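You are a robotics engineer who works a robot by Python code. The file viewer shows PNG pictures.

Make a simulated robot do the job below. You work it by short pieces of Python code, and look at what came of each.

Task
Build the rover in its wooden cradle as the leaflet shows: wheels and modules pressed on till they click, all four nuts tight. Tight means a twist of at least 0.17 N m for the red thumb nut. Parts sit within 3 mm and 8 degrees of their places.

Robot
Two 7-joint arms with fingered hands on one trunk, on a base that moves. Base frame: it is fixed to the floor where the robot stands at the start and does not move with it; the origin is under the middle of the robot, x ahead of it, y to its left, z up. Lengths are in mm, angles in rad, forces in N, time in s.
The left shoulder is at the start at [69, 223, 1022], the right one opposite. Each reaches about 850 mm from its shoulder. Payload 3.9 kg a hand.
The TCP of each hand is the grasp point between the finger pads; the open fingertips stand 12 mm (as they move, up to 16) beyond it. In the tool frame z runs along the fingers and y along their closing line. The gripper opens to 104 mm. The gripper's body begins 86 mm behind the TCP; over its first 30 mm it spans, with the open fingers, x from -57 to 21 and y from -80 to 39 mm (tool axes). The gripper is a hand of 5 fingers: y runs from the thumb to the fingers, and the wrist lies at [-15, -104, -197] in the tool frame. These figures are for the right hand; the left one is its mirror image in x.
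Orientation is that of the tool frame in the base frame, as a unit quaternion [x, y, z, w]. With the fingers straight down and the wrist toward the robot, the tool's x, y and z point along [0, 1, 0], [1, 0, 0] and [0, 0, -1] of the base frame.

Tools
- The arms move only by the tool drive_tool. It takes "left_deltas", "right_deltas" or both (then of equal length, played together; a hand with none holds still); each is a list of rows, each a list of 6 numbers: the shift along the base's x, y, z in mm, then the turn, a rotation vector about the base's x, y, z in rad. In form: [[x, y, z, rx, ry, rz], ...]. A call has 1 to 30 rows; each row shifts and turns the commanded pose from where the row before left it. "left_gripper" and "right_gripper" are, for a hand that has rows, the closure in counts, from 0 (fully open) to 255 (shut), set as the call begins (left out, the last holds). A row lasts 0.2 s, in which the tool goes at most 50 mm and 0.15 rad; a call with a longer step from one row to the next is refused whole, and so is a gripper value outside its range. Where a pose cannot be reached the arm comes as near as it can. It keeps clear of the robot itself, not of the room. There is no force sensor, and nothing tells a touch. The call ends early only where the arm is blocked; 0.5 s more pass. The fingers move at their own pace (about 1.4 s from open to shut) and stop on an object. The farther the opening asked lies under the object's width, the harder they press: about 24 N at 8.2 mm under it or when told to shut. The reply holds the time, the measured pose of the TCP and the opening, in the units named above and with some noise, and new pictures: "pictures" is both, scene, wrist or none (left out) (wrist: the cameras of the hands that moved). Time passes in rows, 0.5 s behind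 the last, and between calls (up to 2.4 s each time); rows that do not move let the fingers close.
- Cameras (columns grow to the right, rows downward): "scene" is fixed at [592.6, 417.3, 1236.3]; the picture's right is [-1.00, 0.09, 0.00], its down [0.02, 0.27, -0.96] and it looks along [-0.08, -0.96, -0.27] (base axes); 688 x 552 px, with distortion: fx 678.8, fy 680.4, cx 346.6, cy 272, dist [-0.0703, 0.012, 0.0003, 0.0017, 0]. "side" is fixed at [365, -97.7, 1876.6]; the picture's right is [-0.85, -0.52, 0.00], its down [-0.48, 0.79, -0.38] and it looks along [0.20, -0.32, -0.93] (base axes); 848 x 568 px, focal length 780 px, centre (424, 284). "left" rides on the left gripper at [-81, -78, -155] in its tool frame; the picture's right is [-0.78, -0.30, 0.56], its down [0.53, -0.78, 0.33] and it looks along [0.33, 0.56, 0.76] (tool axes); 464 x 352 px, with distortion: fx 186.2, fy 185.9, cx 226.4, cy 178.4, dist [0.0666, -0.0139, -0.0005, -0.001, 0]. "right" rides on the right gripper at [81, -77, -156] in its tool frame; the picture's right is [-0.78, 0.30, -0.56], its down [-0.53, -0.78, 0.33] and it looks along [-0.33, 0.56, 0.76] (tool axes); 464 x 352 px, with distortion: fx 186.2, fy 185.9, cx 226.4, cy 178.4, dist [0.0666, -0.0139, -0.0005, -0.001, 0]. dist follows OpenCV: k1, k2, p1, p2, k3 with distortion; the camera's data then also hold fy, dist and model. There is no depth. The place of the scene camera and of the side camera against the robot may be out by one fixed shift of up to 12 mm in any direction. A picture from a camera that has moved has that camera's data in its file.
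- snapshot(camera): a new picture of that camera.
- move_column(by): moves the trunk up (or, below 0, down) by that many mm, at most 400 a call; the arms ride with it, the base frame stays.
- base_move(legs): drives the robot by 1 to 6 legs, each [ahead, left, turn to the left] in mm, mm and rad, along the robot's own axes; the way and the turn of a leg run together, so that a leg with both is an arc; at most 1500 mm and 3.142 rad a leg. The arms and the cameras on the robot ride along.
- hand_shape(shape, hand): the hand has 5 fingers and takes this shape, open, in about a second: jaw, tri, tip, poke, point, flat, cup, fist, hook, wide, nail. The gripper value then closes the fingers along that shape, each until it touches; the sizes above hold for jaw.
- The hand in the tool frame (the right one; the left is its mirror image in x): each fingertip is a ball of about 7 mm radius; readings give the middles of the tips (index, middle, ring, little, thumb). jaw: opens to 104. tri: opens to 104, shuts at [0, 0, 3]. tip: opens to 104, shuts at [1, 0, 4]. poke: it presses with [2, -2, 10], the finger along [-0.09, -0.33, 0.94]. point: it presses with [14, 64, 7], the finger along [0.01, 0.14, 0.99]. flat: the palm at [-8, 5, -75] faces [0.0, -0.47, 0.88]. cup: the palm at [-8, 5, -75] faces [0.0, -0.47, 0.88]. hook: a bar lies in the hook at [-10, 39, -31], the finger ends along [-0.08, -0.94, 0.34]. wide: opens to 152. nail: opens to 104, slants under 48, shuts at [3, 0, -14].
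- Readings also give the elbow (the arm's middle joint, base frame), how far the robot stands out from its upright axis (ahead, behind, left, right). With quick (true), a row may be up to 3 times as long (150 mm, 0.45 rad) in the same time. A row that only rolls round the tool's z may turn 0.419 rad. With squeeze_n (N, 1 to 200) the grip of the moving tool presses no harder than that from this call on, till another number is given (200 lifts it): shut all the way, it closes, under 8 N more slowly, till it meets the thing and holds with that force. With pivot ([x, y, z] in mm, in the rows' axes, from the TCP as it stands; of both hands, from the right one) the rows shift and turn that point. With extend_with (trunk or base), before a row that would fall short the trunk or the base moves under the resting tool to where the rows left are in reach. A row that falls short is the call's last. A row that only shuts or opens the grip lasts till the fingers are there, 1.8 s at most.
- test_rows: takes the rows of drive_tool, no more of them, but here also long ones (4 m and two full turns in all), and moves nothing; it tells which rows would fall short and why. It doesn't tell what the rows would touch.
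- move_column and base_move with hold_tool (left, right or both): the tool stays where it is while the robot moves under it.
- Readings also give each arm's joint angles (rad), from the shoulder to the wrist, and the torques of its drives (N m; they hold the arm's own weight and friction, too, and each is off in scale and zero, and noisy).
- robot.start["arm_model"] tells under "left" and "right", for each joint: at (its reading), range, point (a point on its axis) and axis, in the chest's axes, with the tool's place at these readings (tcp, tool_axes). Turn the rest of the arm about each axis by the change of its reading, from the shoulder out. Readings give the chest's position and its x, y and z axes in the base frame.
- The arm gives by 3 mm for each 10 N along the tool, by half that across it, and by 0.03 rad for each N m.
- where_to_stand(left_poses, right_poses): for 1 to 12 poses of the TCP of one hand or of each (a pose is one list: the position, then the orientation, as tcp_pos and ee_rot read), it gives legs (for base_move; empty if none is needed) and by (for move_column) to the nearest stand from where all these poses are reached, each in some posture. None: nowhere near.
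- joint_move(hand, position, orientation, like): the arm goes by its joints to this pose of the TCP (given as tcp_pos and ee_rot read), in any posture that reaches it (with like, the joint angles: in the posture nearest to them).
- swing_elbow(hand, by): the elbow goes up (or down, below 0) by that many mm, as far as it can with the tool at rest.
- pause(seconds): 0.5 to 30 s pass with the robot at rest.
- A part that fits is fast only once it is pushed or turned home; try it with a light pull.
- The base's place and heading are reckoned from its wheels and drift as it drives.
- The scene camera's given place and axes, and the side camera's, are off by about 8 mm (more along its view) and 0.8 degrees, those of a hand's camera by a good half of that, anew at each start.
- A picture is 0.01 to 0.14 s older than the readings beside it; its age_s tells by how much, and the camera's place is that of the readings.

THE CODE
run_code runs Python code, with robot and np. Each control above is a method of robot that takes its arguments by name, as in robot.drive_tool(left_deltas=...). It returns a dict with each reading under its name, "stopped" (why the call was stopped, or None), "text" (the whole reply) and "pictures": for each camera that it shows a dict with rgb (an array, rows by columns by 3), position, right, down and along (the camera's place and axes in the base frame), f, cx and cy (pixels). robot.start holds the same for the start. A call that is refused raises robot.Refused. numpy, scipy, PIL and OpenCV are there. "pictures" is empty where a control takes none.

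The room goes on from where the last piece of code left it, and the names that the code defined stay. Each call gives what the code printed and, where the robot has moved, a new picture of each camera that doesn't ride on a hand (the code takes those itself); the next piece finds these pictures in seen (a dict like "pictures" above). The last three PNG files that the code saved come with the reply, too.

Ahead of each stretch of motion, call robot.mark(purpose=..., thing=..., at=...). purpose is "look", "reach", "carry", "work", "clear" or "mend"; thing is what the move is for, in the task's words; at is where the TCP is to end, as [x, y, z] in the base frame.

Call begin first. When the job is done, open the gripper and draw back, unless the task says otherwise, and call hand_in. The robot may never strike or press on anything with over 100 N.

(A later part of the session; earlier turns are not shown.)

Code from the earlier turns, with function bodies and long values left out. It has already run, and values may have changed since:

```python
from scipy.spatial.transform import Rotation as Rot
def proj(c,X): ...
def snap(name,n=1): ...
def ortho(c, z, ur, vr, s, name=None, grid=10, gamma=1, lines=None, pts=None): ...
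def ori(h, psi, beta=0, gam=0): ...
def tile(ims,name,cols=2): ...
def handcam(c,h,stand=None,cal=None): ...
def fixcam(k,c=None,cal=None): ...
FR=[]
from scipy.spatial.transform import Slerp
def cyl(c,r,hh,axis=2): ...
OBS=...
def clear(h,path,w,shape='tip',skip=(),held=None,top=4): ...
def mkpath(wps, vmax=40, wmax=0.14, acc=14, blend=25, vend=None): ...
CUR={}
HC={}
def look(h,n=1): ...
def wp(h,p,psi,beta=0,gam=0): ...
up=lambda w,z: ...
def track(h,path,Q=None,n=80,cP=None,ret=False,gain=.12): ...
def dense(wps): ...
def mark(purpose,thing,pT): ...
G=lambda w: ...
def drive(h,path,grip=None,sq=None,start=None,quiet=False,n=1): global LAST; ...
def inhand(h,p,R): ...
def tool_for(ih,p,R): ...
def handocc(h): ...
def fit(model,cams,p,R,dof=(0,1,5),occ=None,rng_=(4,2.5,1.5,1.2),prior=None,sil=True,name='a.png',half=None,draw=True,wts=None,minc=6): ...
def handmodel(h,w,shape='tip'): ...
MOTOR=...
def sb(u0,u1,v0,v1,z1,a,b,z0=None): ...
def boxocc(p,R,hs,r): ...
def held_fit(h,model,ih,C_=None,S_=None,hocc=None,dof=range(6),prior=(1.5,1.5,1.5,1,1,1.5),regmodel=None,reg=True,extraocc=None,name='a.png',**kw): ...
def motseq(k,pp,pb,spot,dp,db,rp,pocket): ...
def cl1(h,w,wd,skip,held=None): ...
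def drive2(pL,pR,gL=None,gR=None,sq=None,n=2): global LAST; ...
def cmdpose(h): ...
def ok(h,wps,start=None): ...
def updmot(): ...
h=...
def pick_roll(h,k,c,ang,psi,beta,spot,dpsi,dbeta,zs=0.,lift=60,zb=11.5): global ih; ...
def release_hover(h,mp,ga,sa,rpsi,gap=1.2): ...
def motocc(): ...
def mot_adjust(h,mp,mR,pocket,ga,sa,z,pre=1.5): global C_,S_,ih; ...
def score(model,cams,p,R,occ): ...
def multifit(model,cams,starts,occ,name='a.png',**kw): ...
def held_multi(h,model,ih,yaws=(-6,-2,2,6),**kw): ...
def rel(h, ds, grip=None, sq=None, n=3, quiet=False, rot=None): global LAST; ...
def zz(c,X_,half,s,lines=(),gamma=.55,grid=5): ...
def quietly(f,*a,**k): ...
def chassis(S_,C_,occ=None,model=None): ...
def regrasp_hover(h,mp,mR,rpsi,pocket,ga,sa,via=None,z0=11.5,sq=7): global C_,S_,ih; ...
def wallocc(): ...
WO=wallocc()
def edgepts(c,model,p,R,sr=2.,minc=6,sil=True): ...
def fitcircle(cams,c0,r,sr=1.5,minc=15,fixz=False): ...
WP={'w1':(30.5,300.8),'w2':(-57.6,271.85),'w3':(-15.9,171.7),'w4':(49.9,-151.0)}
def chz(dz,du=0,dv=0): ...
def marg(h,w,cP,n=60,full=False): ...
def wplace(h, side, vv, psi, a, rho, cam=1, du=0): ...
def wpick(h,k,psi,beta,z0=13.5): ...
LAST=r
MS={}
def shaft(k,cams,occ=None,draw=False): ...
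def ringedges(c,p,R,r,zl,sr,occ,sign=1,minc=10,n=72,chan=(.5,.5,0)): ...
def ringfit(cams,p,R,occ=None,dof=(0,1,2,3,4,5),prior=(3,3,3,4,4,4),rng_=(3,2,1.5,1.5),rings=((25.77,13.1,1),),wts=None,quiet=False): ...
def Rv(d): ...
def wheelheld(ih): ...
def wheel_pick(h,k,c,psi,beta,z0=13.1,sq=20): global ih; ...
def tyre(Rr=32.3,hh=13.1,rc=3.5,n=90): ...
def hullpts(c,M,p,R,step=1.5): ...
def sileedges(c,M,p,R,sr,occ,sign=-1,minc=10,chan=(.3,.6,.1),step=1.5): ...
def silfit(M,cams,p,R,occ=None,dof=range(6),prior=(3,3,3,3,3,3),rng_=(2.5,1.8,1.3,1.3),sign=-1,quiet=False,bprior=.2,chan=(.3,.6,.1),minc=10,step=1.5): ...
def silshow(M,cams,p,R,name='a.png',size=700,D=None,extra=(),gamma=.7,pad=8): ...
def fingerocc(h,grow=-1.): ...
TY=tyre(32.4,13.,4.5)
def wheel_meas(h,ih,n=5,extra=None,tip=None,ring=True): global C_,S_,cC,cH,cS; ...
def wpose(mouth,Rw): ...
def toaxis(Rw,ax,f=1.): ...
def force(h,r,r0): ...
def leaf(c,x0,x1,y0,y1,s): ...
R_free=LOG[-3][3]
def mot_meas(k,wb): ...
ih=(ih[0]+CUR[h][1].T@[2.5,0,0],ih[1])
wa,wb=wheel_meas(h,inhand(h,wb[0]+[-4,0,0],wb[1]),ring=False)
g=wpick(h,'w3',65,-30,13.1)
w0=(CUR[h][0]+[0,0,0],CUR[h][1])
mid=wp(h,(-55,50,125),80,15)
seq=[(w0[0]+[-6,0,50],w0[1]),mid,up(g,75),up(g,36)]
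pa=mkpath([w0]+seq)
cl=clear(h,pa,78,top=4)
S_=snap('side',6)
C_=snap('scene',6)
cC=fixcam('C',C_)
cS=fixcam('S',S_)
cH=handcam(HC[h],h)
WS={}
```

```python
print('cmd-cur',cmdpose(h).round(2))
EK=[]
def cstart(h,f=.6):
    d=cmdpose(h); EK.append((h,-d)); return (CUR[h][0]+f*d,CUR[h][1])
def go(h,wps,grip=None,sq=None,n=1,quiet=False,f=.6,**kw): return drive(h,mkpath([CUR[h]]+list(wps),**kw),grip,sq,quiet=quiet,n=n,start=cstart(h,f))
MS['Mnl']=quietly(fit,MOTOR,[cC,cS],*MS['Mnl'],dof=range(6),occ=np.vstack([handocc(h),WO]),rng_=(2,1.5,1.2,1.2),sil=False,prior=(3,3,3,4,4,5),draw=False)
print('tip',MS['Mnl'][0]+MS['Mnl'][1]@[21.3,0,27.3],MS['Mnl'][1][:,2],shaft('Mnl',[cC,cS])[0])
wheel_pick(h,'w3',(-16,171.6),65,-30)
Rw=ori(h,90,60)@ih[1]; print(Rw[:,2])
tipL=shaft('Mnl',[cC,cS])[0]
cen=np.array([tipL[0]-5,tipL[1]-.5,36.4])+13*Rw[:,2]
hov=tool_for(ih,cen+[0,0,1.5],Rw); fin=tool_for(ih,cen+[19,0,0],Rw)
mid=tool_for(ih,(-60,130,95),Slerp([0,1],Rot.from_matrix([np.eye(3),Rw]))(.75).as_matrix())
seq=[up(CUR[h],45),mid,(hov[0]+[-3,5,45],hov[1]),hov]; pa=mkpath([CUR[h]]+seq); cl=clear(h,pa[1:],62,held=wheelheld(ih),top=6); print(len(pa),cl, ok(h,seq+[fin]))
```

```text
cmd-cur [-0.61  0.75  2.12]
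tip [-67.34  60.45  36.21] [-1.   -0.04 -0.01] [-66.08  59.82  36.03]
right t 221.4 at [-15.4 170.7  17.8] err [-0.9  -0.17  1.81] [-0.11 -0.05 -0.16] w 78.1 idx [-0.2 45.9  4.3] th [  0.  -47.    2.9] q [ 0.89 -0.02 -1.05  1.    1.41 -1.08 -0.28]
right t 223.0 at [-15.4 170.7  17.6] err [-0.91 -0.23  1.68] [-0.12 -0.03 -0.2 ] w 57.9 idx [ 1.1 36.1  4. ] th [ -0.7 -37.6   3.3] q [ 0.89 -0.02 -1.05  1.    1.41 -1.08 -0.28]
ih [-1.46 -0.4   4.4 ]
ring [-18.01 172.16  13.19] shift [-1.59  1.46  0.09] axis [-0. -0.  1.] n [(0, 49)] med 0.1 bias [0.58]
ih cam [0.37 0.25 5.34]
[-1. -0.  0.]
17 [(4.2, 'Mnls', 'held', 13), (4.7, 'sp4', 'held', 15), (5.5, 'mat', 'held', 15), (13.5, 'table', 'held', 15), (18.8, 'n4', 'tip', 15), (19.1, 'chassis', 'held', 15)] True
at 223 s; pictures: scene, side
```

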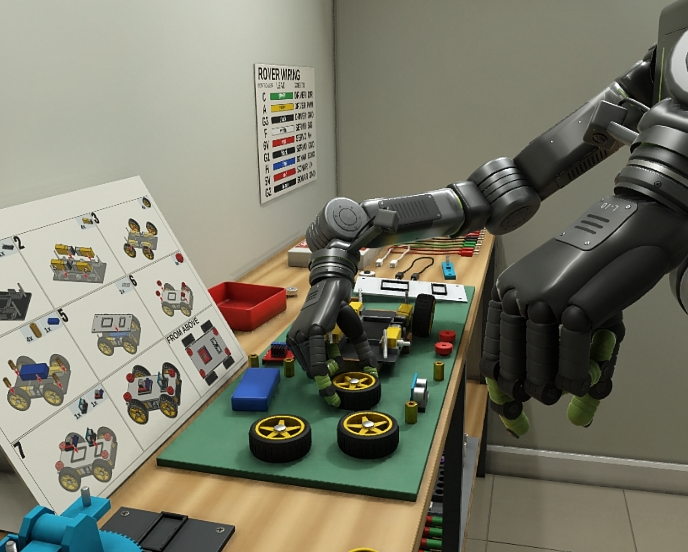

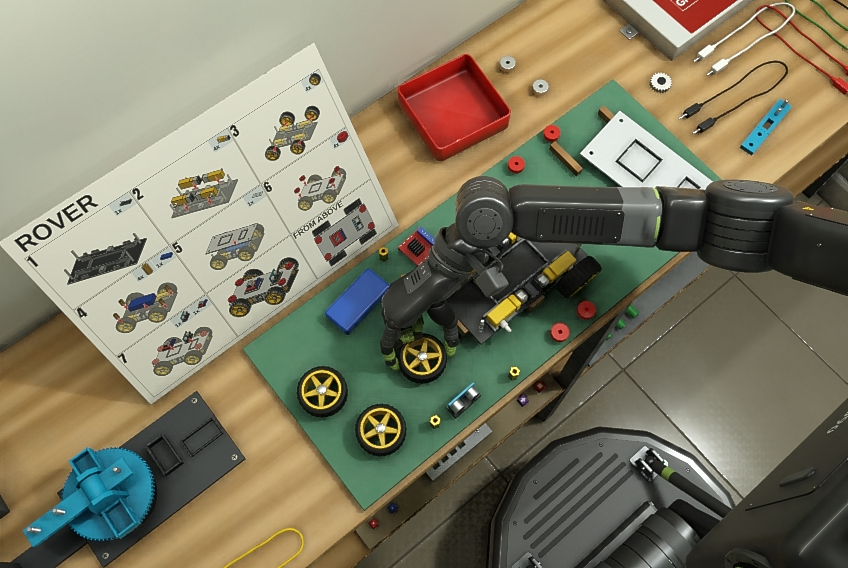

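```python
ih=(np.array([.1,.1,5.1]),ih[1])
cen=np.array([tipL[0]-4.5,59.7,36.4])+13*Rw[:,2]
hov=tool_for(ih,cen+[0,0,1.],Rw); fin=tool_for(ih,cen+[19,0,0],Rw)
seq=[up(CUR[h],45),mid,(hov[0]+[-3,3,45],hov[1]),hov]; pa=mkpath([CUR[h]]+seq); print(clear(h,pa[1:],62,held=wheelheld(ih),top=3))
mark('carry','wheel',fin[0]); drive(h,pa,start=cstart(h),n=2); R_free=LAST
wa,wb=wheel_meas(h,ih); mot_meas('Mnl',wb); print(shaft('Mnl',[cC,cS],boxocc(*wb,(30,30,12),5))[0],cmdpose(h))
```

```text
[(3.7, 'Mnls', 'held', 13), (5.0, 'mat', 'held', 15), (5.0, 'sp4', 'held', 15)]
right t 227.5 at [-86.9  59.1  40.1] err [ 1.   -0.47  0.07] [-0.52  0.22  0.47] w 54.9 idx [ 0.1 35.9  3.8] th [ -0.4 -36.6   3.1] q [ 0.77  0.47 -1.7   2.1  -0.39 -1.03  0.1 ]
pred [-82.59  59.22  37.47] [-1.   -0.01  0.01]
ring [-80.46  59.16  35.54] shift [ 2.13 -0.05 -1.93] axis [-1.    0.01  0.07] n [(0, 42)] med 0.21 bias [-0.09]
sil [-77.56  56.48  34.23] shift [ 2.91 -2.68 -1.31] axis [-0.99  0.02  0.11] n [18, 25] med 0.9 bias [ 0.05 -0.16]
mouth [-64.64  56.2   32.79] torq [8.62, -0.25, 4.65, 6.1, -0.75, 0.25, 0.01]
motor [-39.47  40.64  36.  ] tip [-67.54  60.92  36.48] shaft [-1.   -0.04  0.01] wheel dist 37.45 (home 28.1) axis-tip [-0.47 -4.64 -3.32]
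[-67.7   59.86  36.59] [-0.48  0.76 -0.16]
at 228 s; pictures: scene, side, a.png
```

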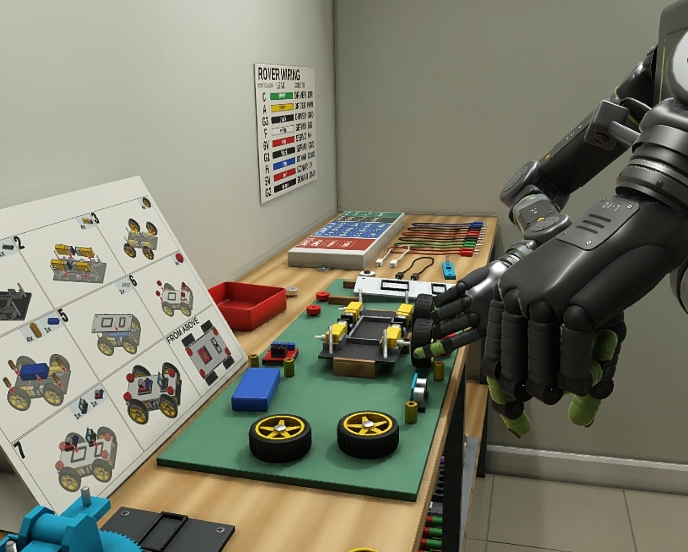

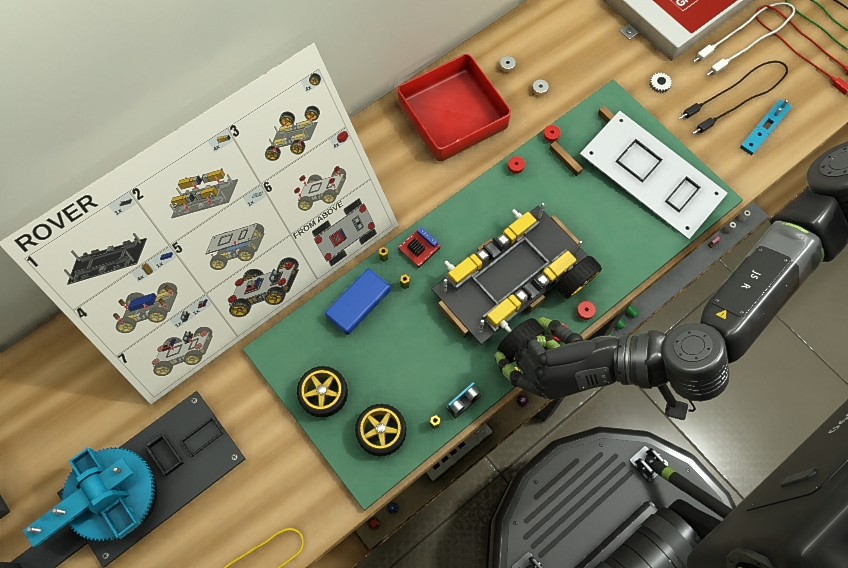

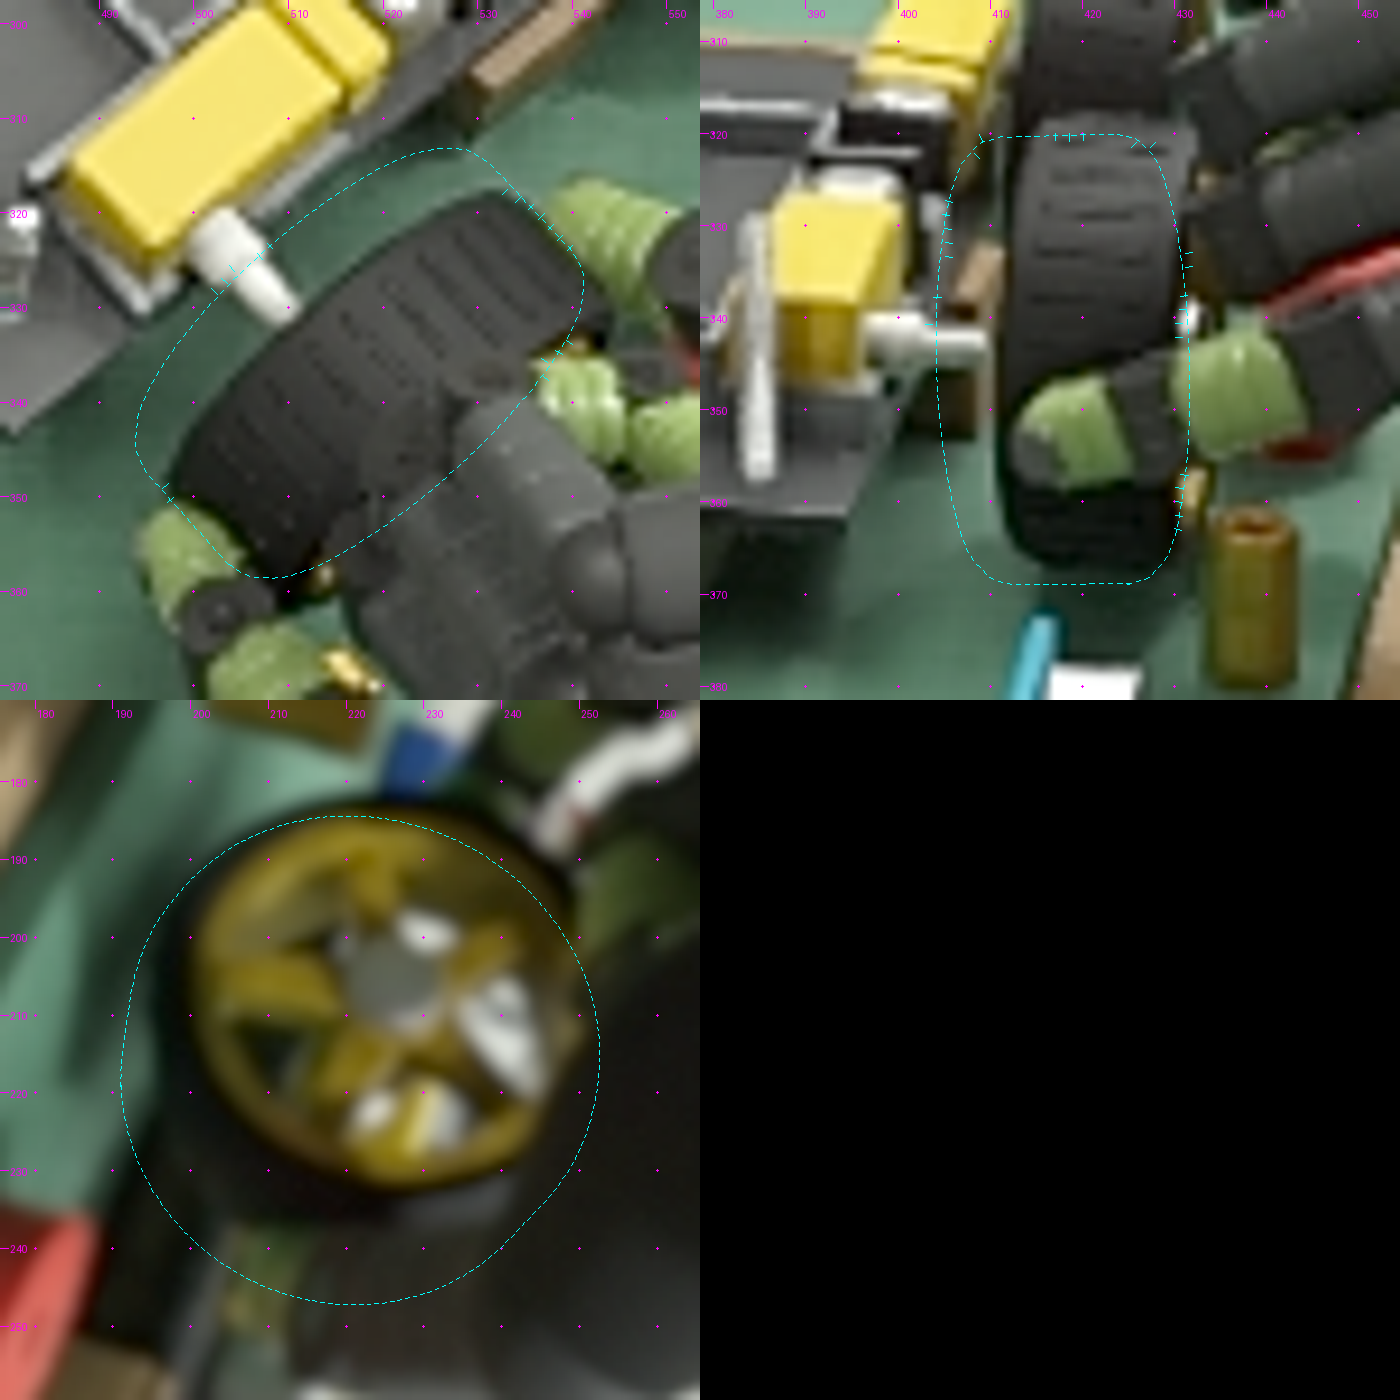

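```python
def silmulti(M,cams,p,R,occ,offs,**kw):
    out=[]
    for o_ in offs:
        a_=silfit(M,cams,np.array(p)+o_,R,occ,quiet=True,**kw); sc=0
        for c in cams:
            d=sileedges(c,M,*a_,1.,occ,kw.get('sign',-1),kw.get('minc',10),kw.get('chan',(.3,.6,.1)))
            if len(d[0]): sc+=(d[3]*np.exp(-(((proj(c,a_[0]+d[0]@a_[1].T)-d[1])*d[2]).sum(1)/.4)**2)).sum()
        out.append((sc,a_))
    out.sort(key=lambda x:-x[0]); print([round(o_[0],1) for o_ in out]); return silfit(M,cams,*out[0][1],occ,**dict(kw,rng_=(1.3,1.3)))
def wheel_meas(h,ih,n=6,extra=None,ring=False,offs=((0,0,0),(-2.5,0,0),(2.5,0,0)),sign=0):
    global S_,C_,cS,cC,cH
    S_=snap('side',n); C_=snap('scene',n); look(h,n); cS=fixcam('S',S_); cC=fixcam('C',C_); cH=handcam(HC[h],h)
    p=CUR[h][0]+CUR[h][1]@ih[0]; R=CUR[h][1]@ih[1]; print('pred',p.round(2),R[:,2].round(3)); oc=fingerocc(h)
    if extra is not None: oc=np.vstack([oc,extra])
    b_=silmulti(TY,[cS,cC],p,R,oc,offs,sign=sign,prior=(3,3,3,2,2,2)); silshow(TY,[cS,cC,cH],*b_,D=silfit.D,pad=14)
    print('hub face',(b_[0]-10*b_[1][:,2]).round(2))
    return b_
wb=wheel_meas(h,ih,n=10); mot_meas('Mnl',wb); print(shaft('Mnl',[cC,cS])[0])
```

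```text
pred [-82.59  59.22  37.47] [-1.   -0.01  0.01]
[np.float64(74.3), np.float64(74.2), np.float64(37.7)]
sil [-84.8   57.5   37.75] shift [ 0.   -0.02 -0.  ] axis [-1.  0.  0.] n [48, 53] med 0.41 bias [-0.07 -0.04]
hub face [-74.8   57.46  37.74]
motor [-39.29  39.98  35.81] tip [-67.44  60.15  36.19] shaft [-1.   -0.04  0.01] wheel dist 44.77 (home 28.1) axis-tip [-0.01 -2.71  1.54]
[-66.43  59.84  36.2 ]
at 228 s; pictures: a.png
```

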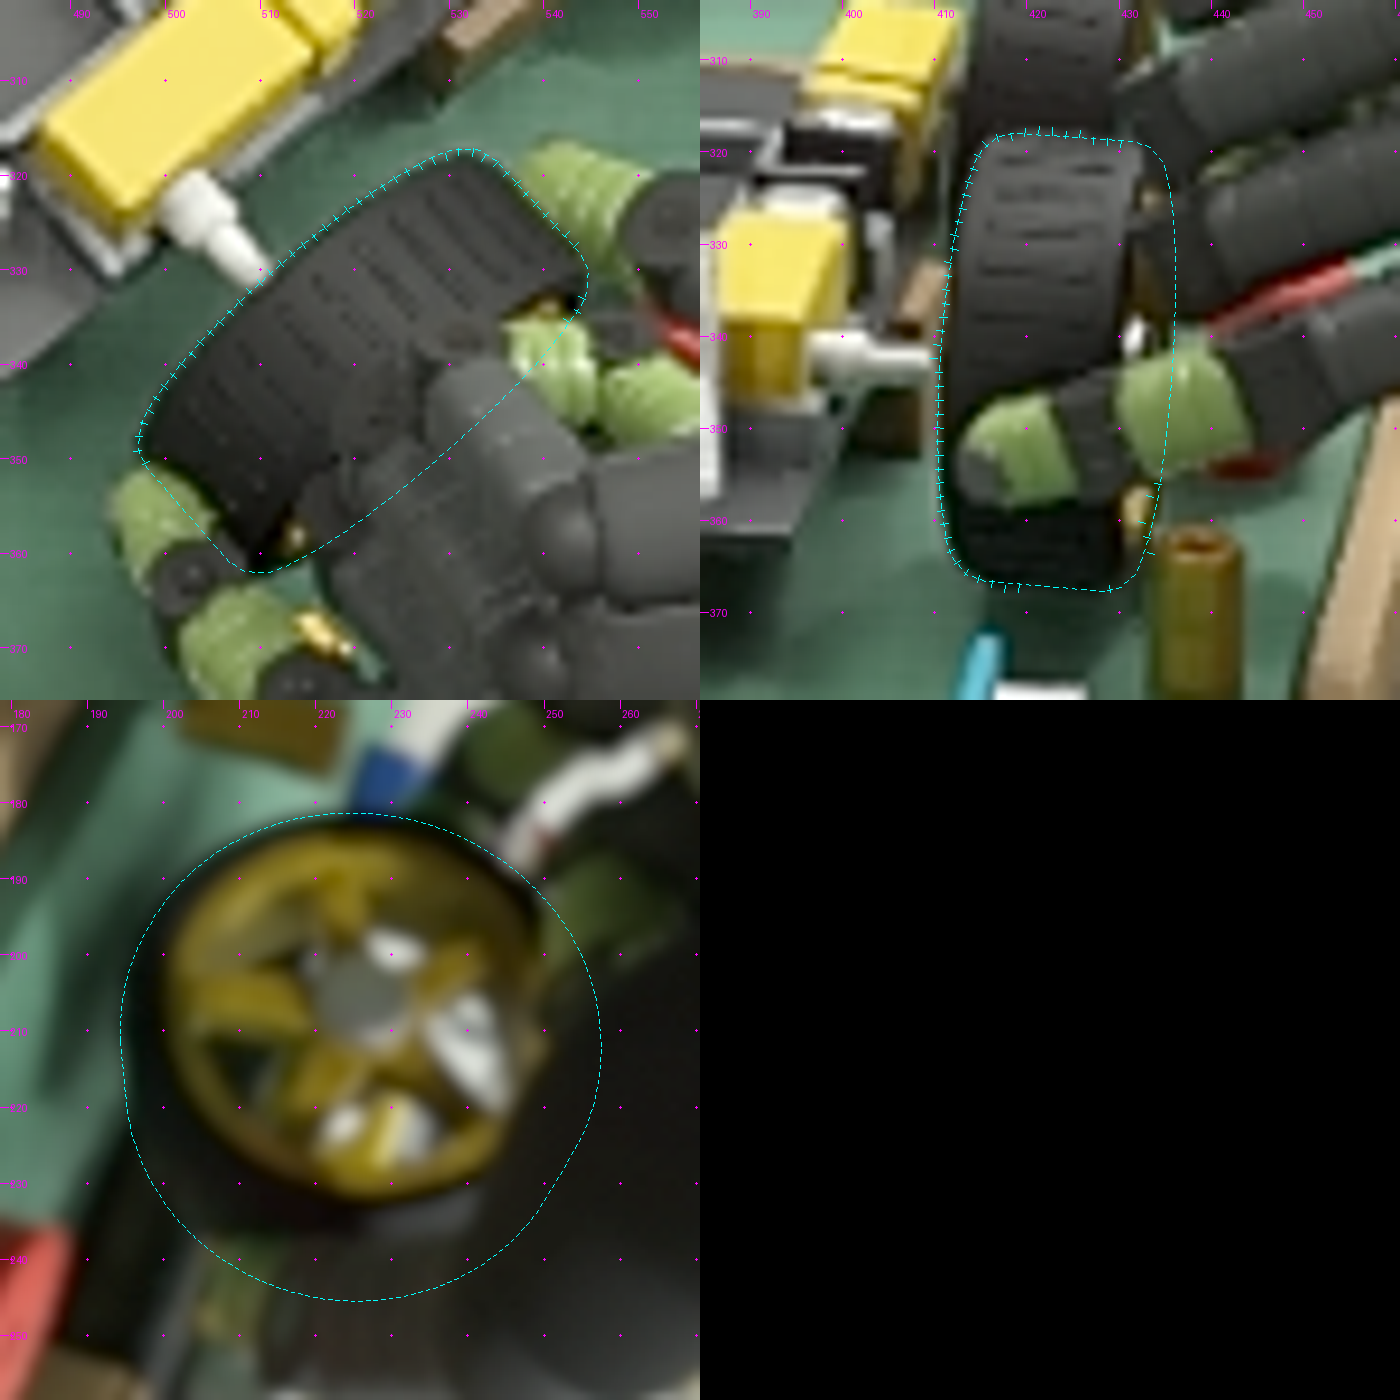

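```python
ih=inhand(h,*wb); R0w=toaxis(wb[1],np.array([-1,-.02,0])/np.hypot(1,.02),.6)
def hpose(hub,Rw): return tool_for(ih,np.array(hub,float)+10*Rw[:,2],Rw)
pa=[hpose((u_,59.8,36.3),R0w) for u_ in (-72.5,-69.5,-67.5,-65.5,-63)]
mark('work','wheel',hpose((-55,59.8,36.3),R0w)[0]); drive(h,pa,start=cstart(h,.5))
wb=wheel_meas(h,ih); mot_meas('Mnl',wb); print(force(h,LAST,R_free))
```

```text
right t 229.0 at [-74.4  62.   39.5] err [0.77 0.7  0.77] [ 0.52  0.2  -0.39] w 55.1 idx [ 0.1 35.9  3.8] th [  0.8 -37.5   3. ] q [ 0.78  0.47 -1.68  2.07 -0.38 -0.98  0.11]
pred [-72.25  60.4   37.05] [-1. -0.  0.]
[np.float64(39.3), np.float64(36.9), np.float64(23.9)]
sil [-72.5   59.97  36.  ] shift [ 0.03 -0.12 -0.12] axis [-1.   -0.03  0.02] n [34, 47] med 0.55 bias [ 0.22 -0.09]
hub face [-62.5   60.24  35.79]
motor [-39.24  39.91  35.74] tip [-67.32  60.16  36.25] shaft [-1.   -0.04  0.02] wheel dist 32.48 (home 28.1) axis-tip [-0.01 -0.06 -0.36]
(array([-1.3, -1.7,  1.3]), array([-0.13,  0.51,  0.1 , -0.01, -0.05,  0.14, -0.  ]))
at 229 s; pictures: scene, side, a.png
```

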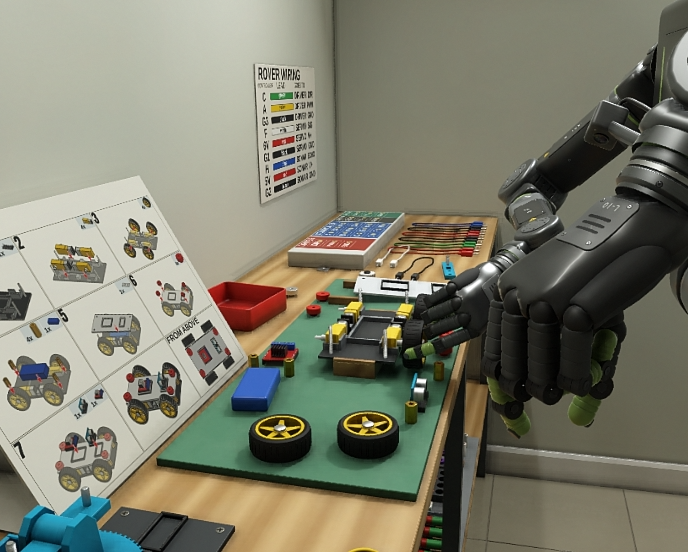

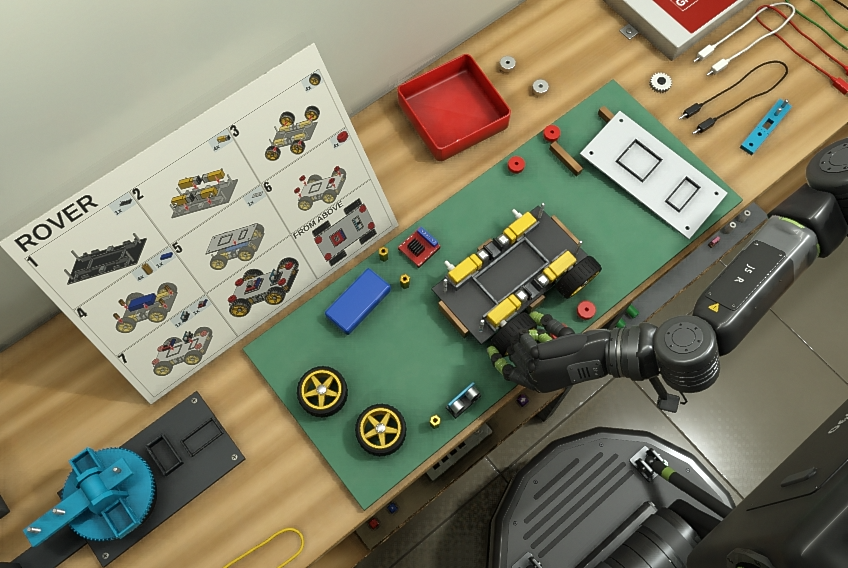

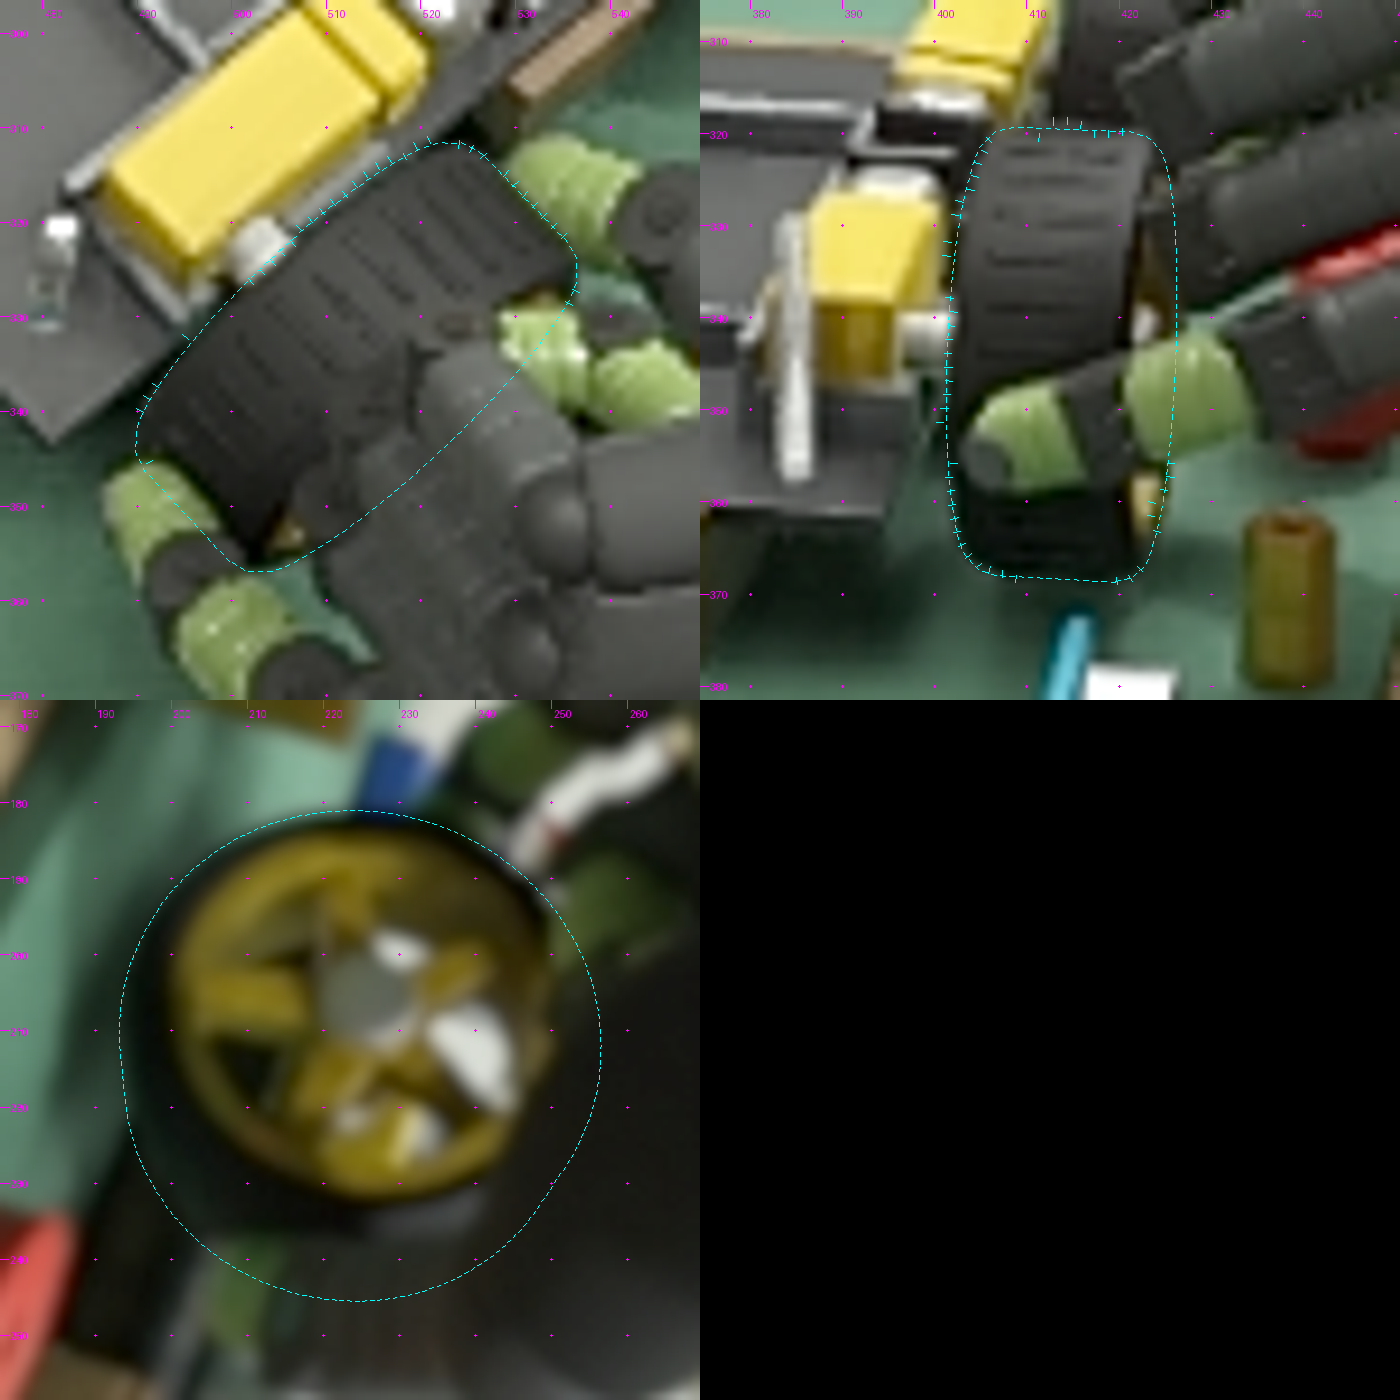

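```python
rel(h,[(3,0,-.2),(3,0,0),(3,0,0),(3,-.2,0),(2.5,-.2,0),(2,-.2,0)])
print(force(h,LAST,R_free))
wb=wheel_meas(h,inhand(h,wb[0]+[7.5,0,0],wb[1])); MS['Mnl']=(MS['Mnl'][0]+[1.5,0,0],MS['Mnl'][1]); mot_meas('Mnl',wb)
CHP=chassis(S_,C_,np.vstack([handocc(h),boxocc(*wb,(33,33,13),10),boxocc(*WS['Wnr'],(33,33,13),10)]))
```

```text
right t 230.6 at [-65.5  61.2  38.6] err [-6.8   0.49  0.13] [ 0.69  0.23 -0.2 ] w 55.2 idx [ 1.1 35.8  4.2] th [  0.8 -37.5   3. ] q [ 0.81  0.47 -1.69  2.05 -0.35 -0.95  0.12]
(array([14.6,  1.7, -4.1]), array([ 0.12,  0.82, -0.39, -0.08, -0.12,  0.24, -0.05]))
pred [-65.    59.97  36.  ] [-1.   -0.03  0.02]
[np.float64(51.7), np.float64(50.1), np.float64(47.3)]
sil [-64.16  61.65  36.42] shift [-0.05  0.06  0.21] axis [-1.   -0.02 -0.  ] n [43, 38] med 0.65 bias [-0.02 -0.04]
hub face [-54.16  61.89  36.45]
motor [-37.71  40.43  35.79] tip [-64.95  61.81  35.82] shaft [-1.  0.  0.] wheel dist 26.51 (home 28.1) axis-tip [ 0.   -0.18  0.6 ]
chassis [0.54 0.39 0.  ] -0.17 base [-0.34  0.    0.  ]
at 231 s; pictures: scene, side, a.png
```

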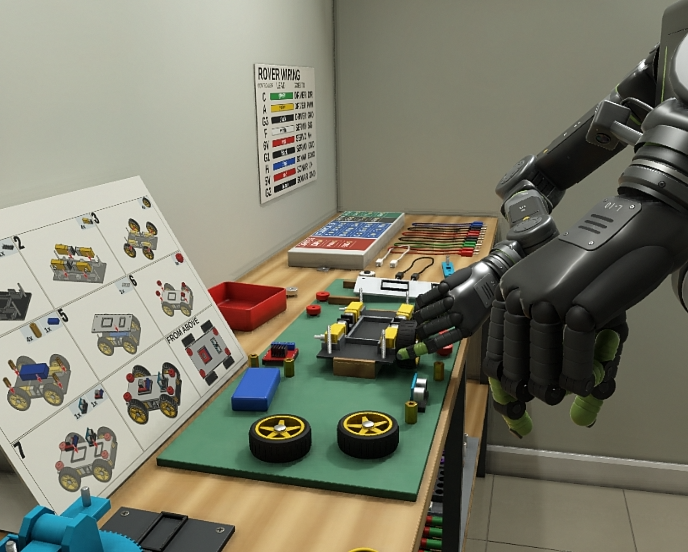

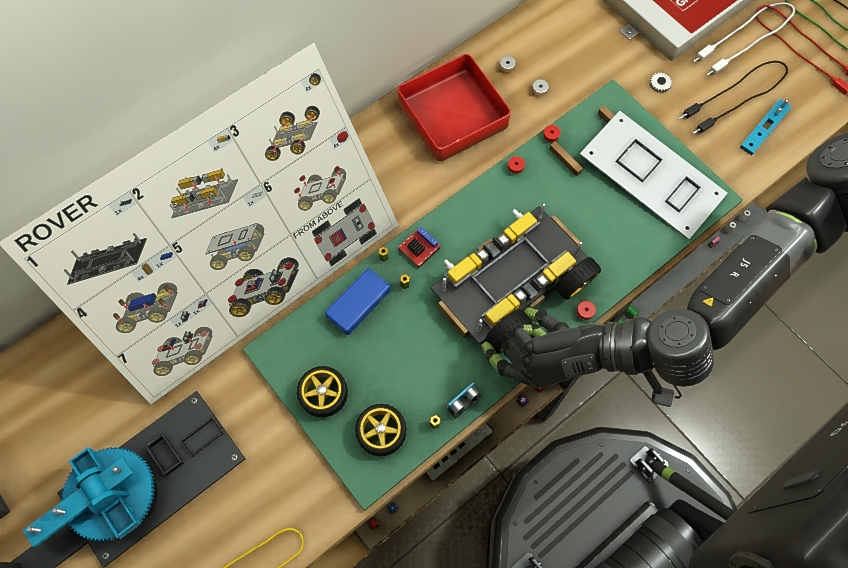

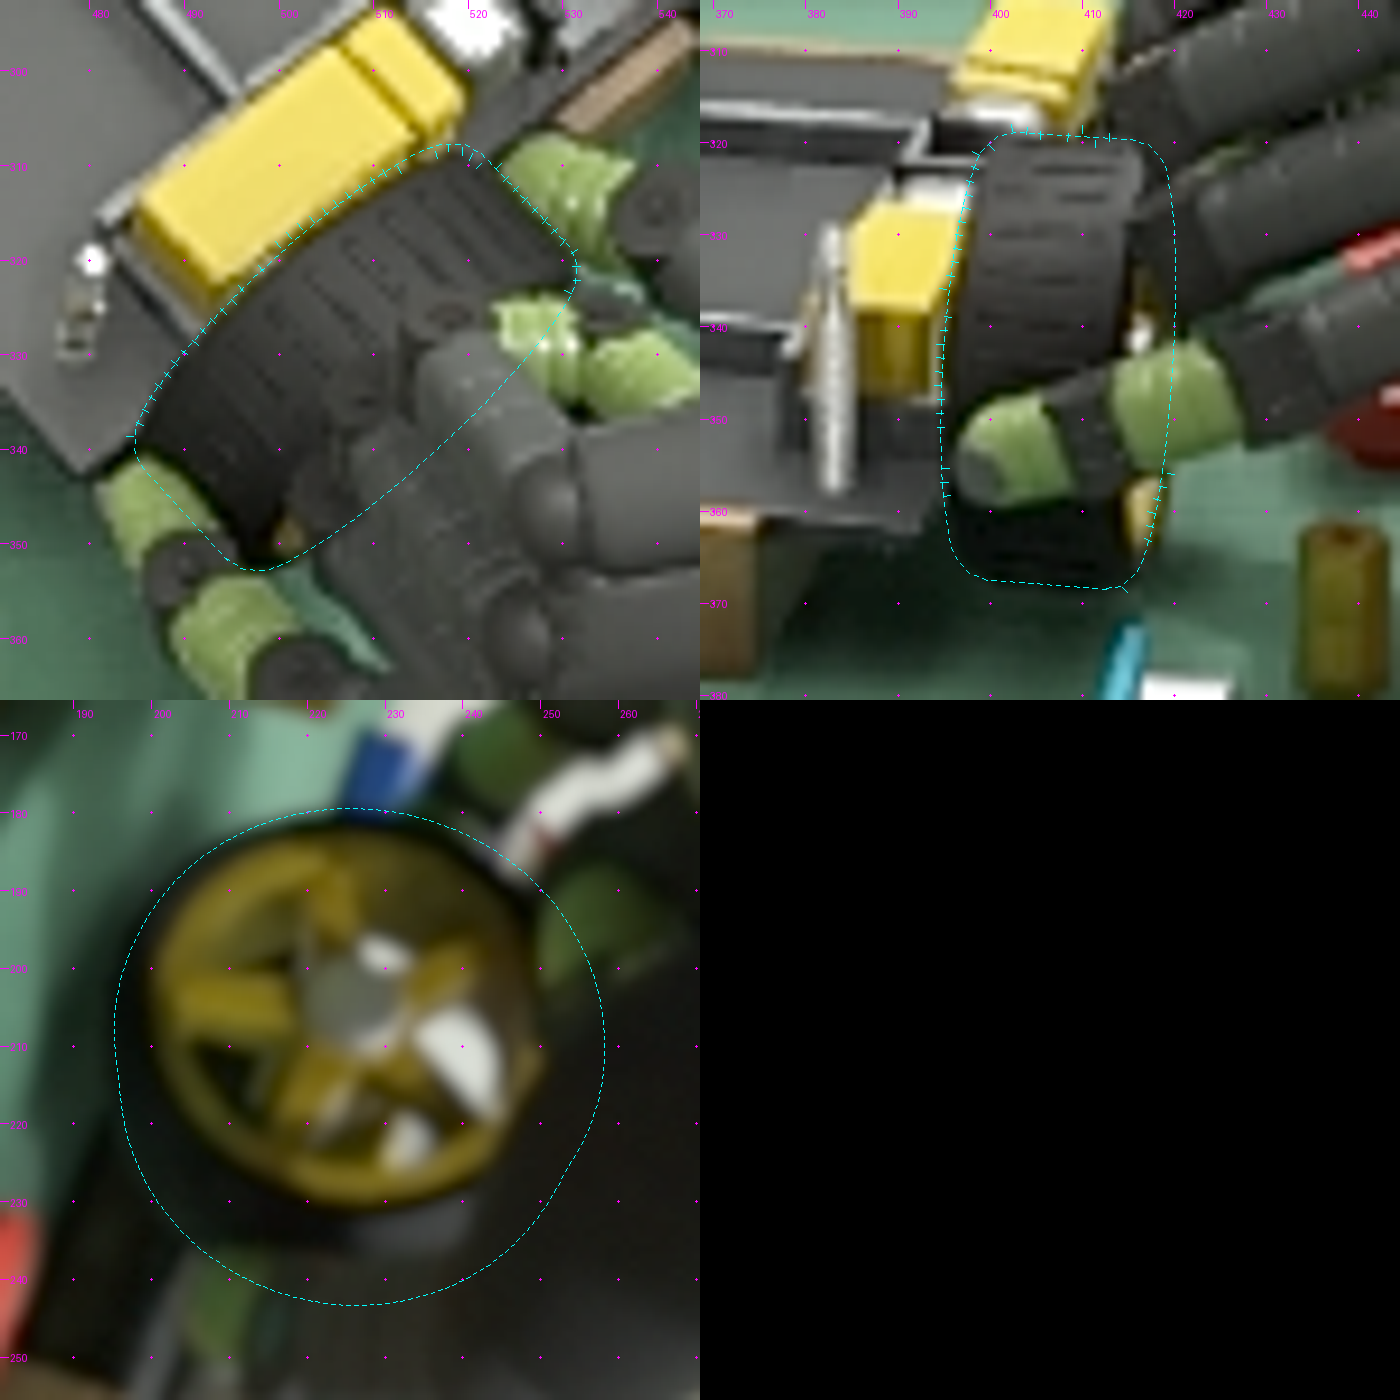

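```python
rel(h,[(1,0,0),(-4.5,.4,0),(-4.5,.4,-.2),(-3,.2,-.2),(-2,0,0)])
print(force(h,LAST,R_free))
wb=wheel_meas(h,inhand(h,wb[0]+[-2,0,0],wb[1])); MS['Mnl']=(MS['Mnl'][0]+[-1.5,0,0],MS['Mnl'][1]); mot_meas('Mnl',wb)
```

```text
right t 231.8 at [-70.5  60.3  38.8] err [ 1.18 -1.37  0.67] [ 0.57 -0.24 -0.32] w 55.5 idx [-1.  36.3  4. ] th [ -0.8 -36.7   3.4] q [ 0.79  0.47 -1.69  2.06 -0.38 -0.97  0.12]
(array([-2.3, -1.8,  0.9]), array([-0.31,  0.31,  0.11, -0.07, -0.08,  0.09, -0.02]))
pred [-66.16  61.65  36.42] [-1.   -0.02 -0.  ]
[np.float64(58.1), np.float64(57.9), np.float64(50.5)]
sil [-67.12  60.51  36.06] shift [ 0.04 -0.04 -0.01] axis [-1.   -0.02 -0.  ] n [38, 44] med 0.42 bias [ 0.01 -0.03]
hub face [-57.12  60.74  36.1 ]
motor [-39.21  40.95  34.74] tip [-67.71  60.59  35.83] shaft [-1.   -0.06  0.01] wheel dist 26.72 (home 28.1) axis-tip [ 0.   -0.1   0.23]
at 232 s; pictures: scene, side, a.png
```

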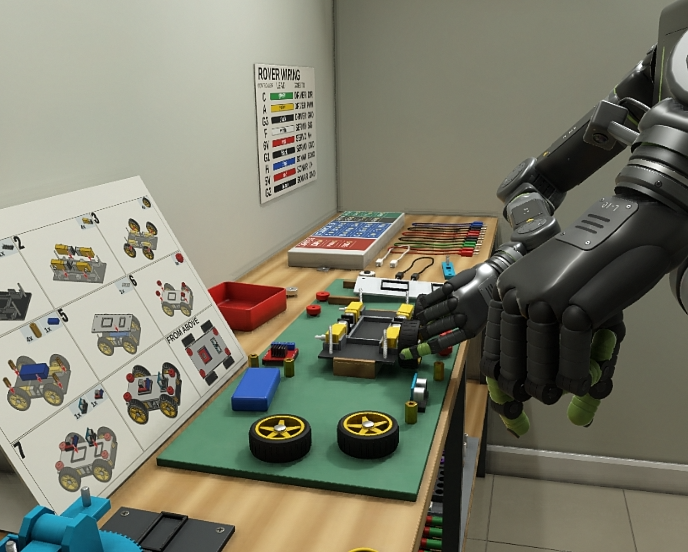

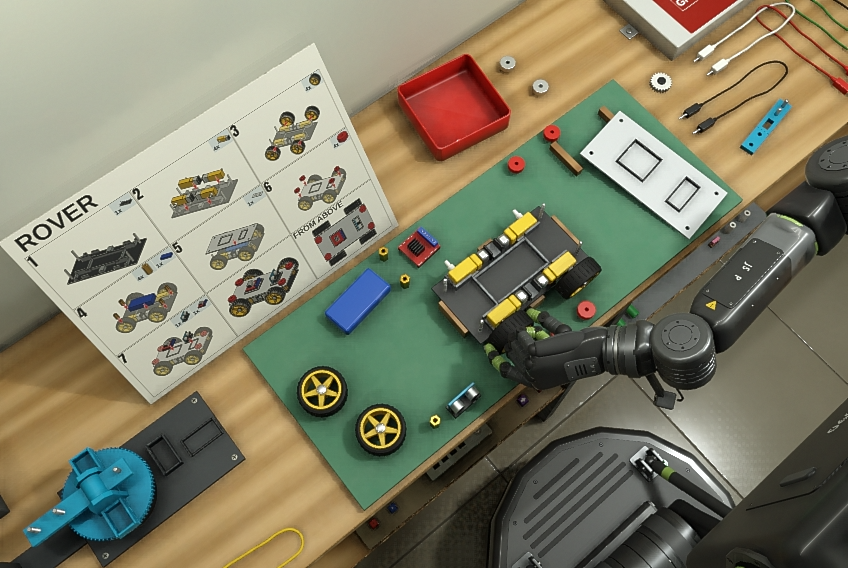

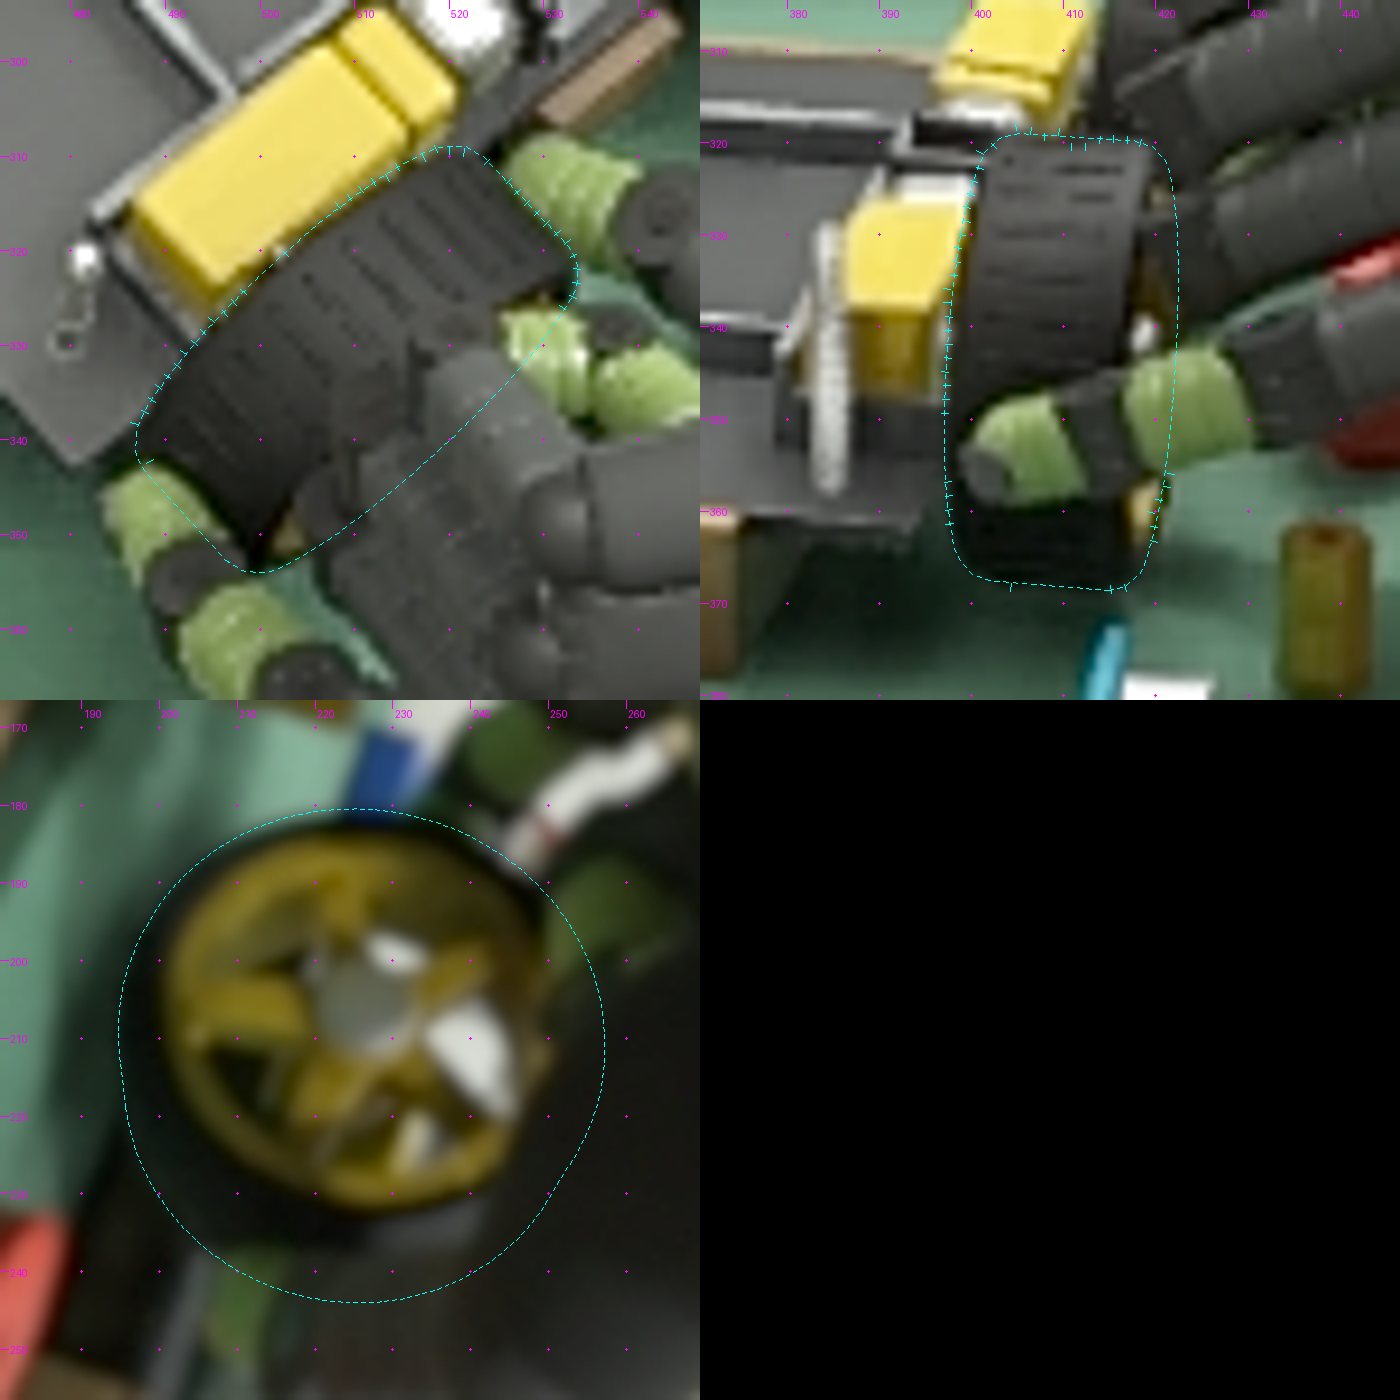

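```python
WS['Wnl']=wb; OBS['Wnl']=cyl((-66.8,60.8,35.5),32.5,13,0)
for dz in (40,70,100):
  for k,skip in (('w2',('w2',)),('w1',('w1','w2'))):
    for beta in (58,):
        o=[]
        for psi in range(50,180,10):
            w=wpick(h,k,psi,beta); c=[x for x in clear(h,[w],76,'tip',skip=skip,top=5) if not (x[1] in('mat','table') and x[2]=='tip')][0]
            if c[0]>2:
                m=marg(h,w,chz(dz),30)
                if m>0.1: o.append('%d:%.2f/%d%s'%(psi,m,c[0],c[1]))
        print(dz,k,beta,' '.join(o))
S8=fixcam('S',snap('side',12)); C8=fixcam('C',snap('scene',12))
tile([zz(S8,(112,71,8),26,13,grid=0,gamma=.8),zz(C8,(112,71,8),26,13,grid=0,gamma=.8),ortho(S8,5,(80,145),(38,103),10.4),zz(handcam(FR[8][1],'left','st1'),(112,71,8),34,10,grid=0)],'a.png')
```

```text
40 w2 58 120:0.39/5sp3 130:0.45/9sp4
40 w1 58 
70 w2 58 110:0.29/4sp3 120:0.40/5sp3 130:0.41/9sp4
70 w1 58 
100 w2 58 110:0.35/4sp3 120:0.42/5sp3 130:0.46/9sp4
100 w1 58
at 232 s; pictures: a.png
```

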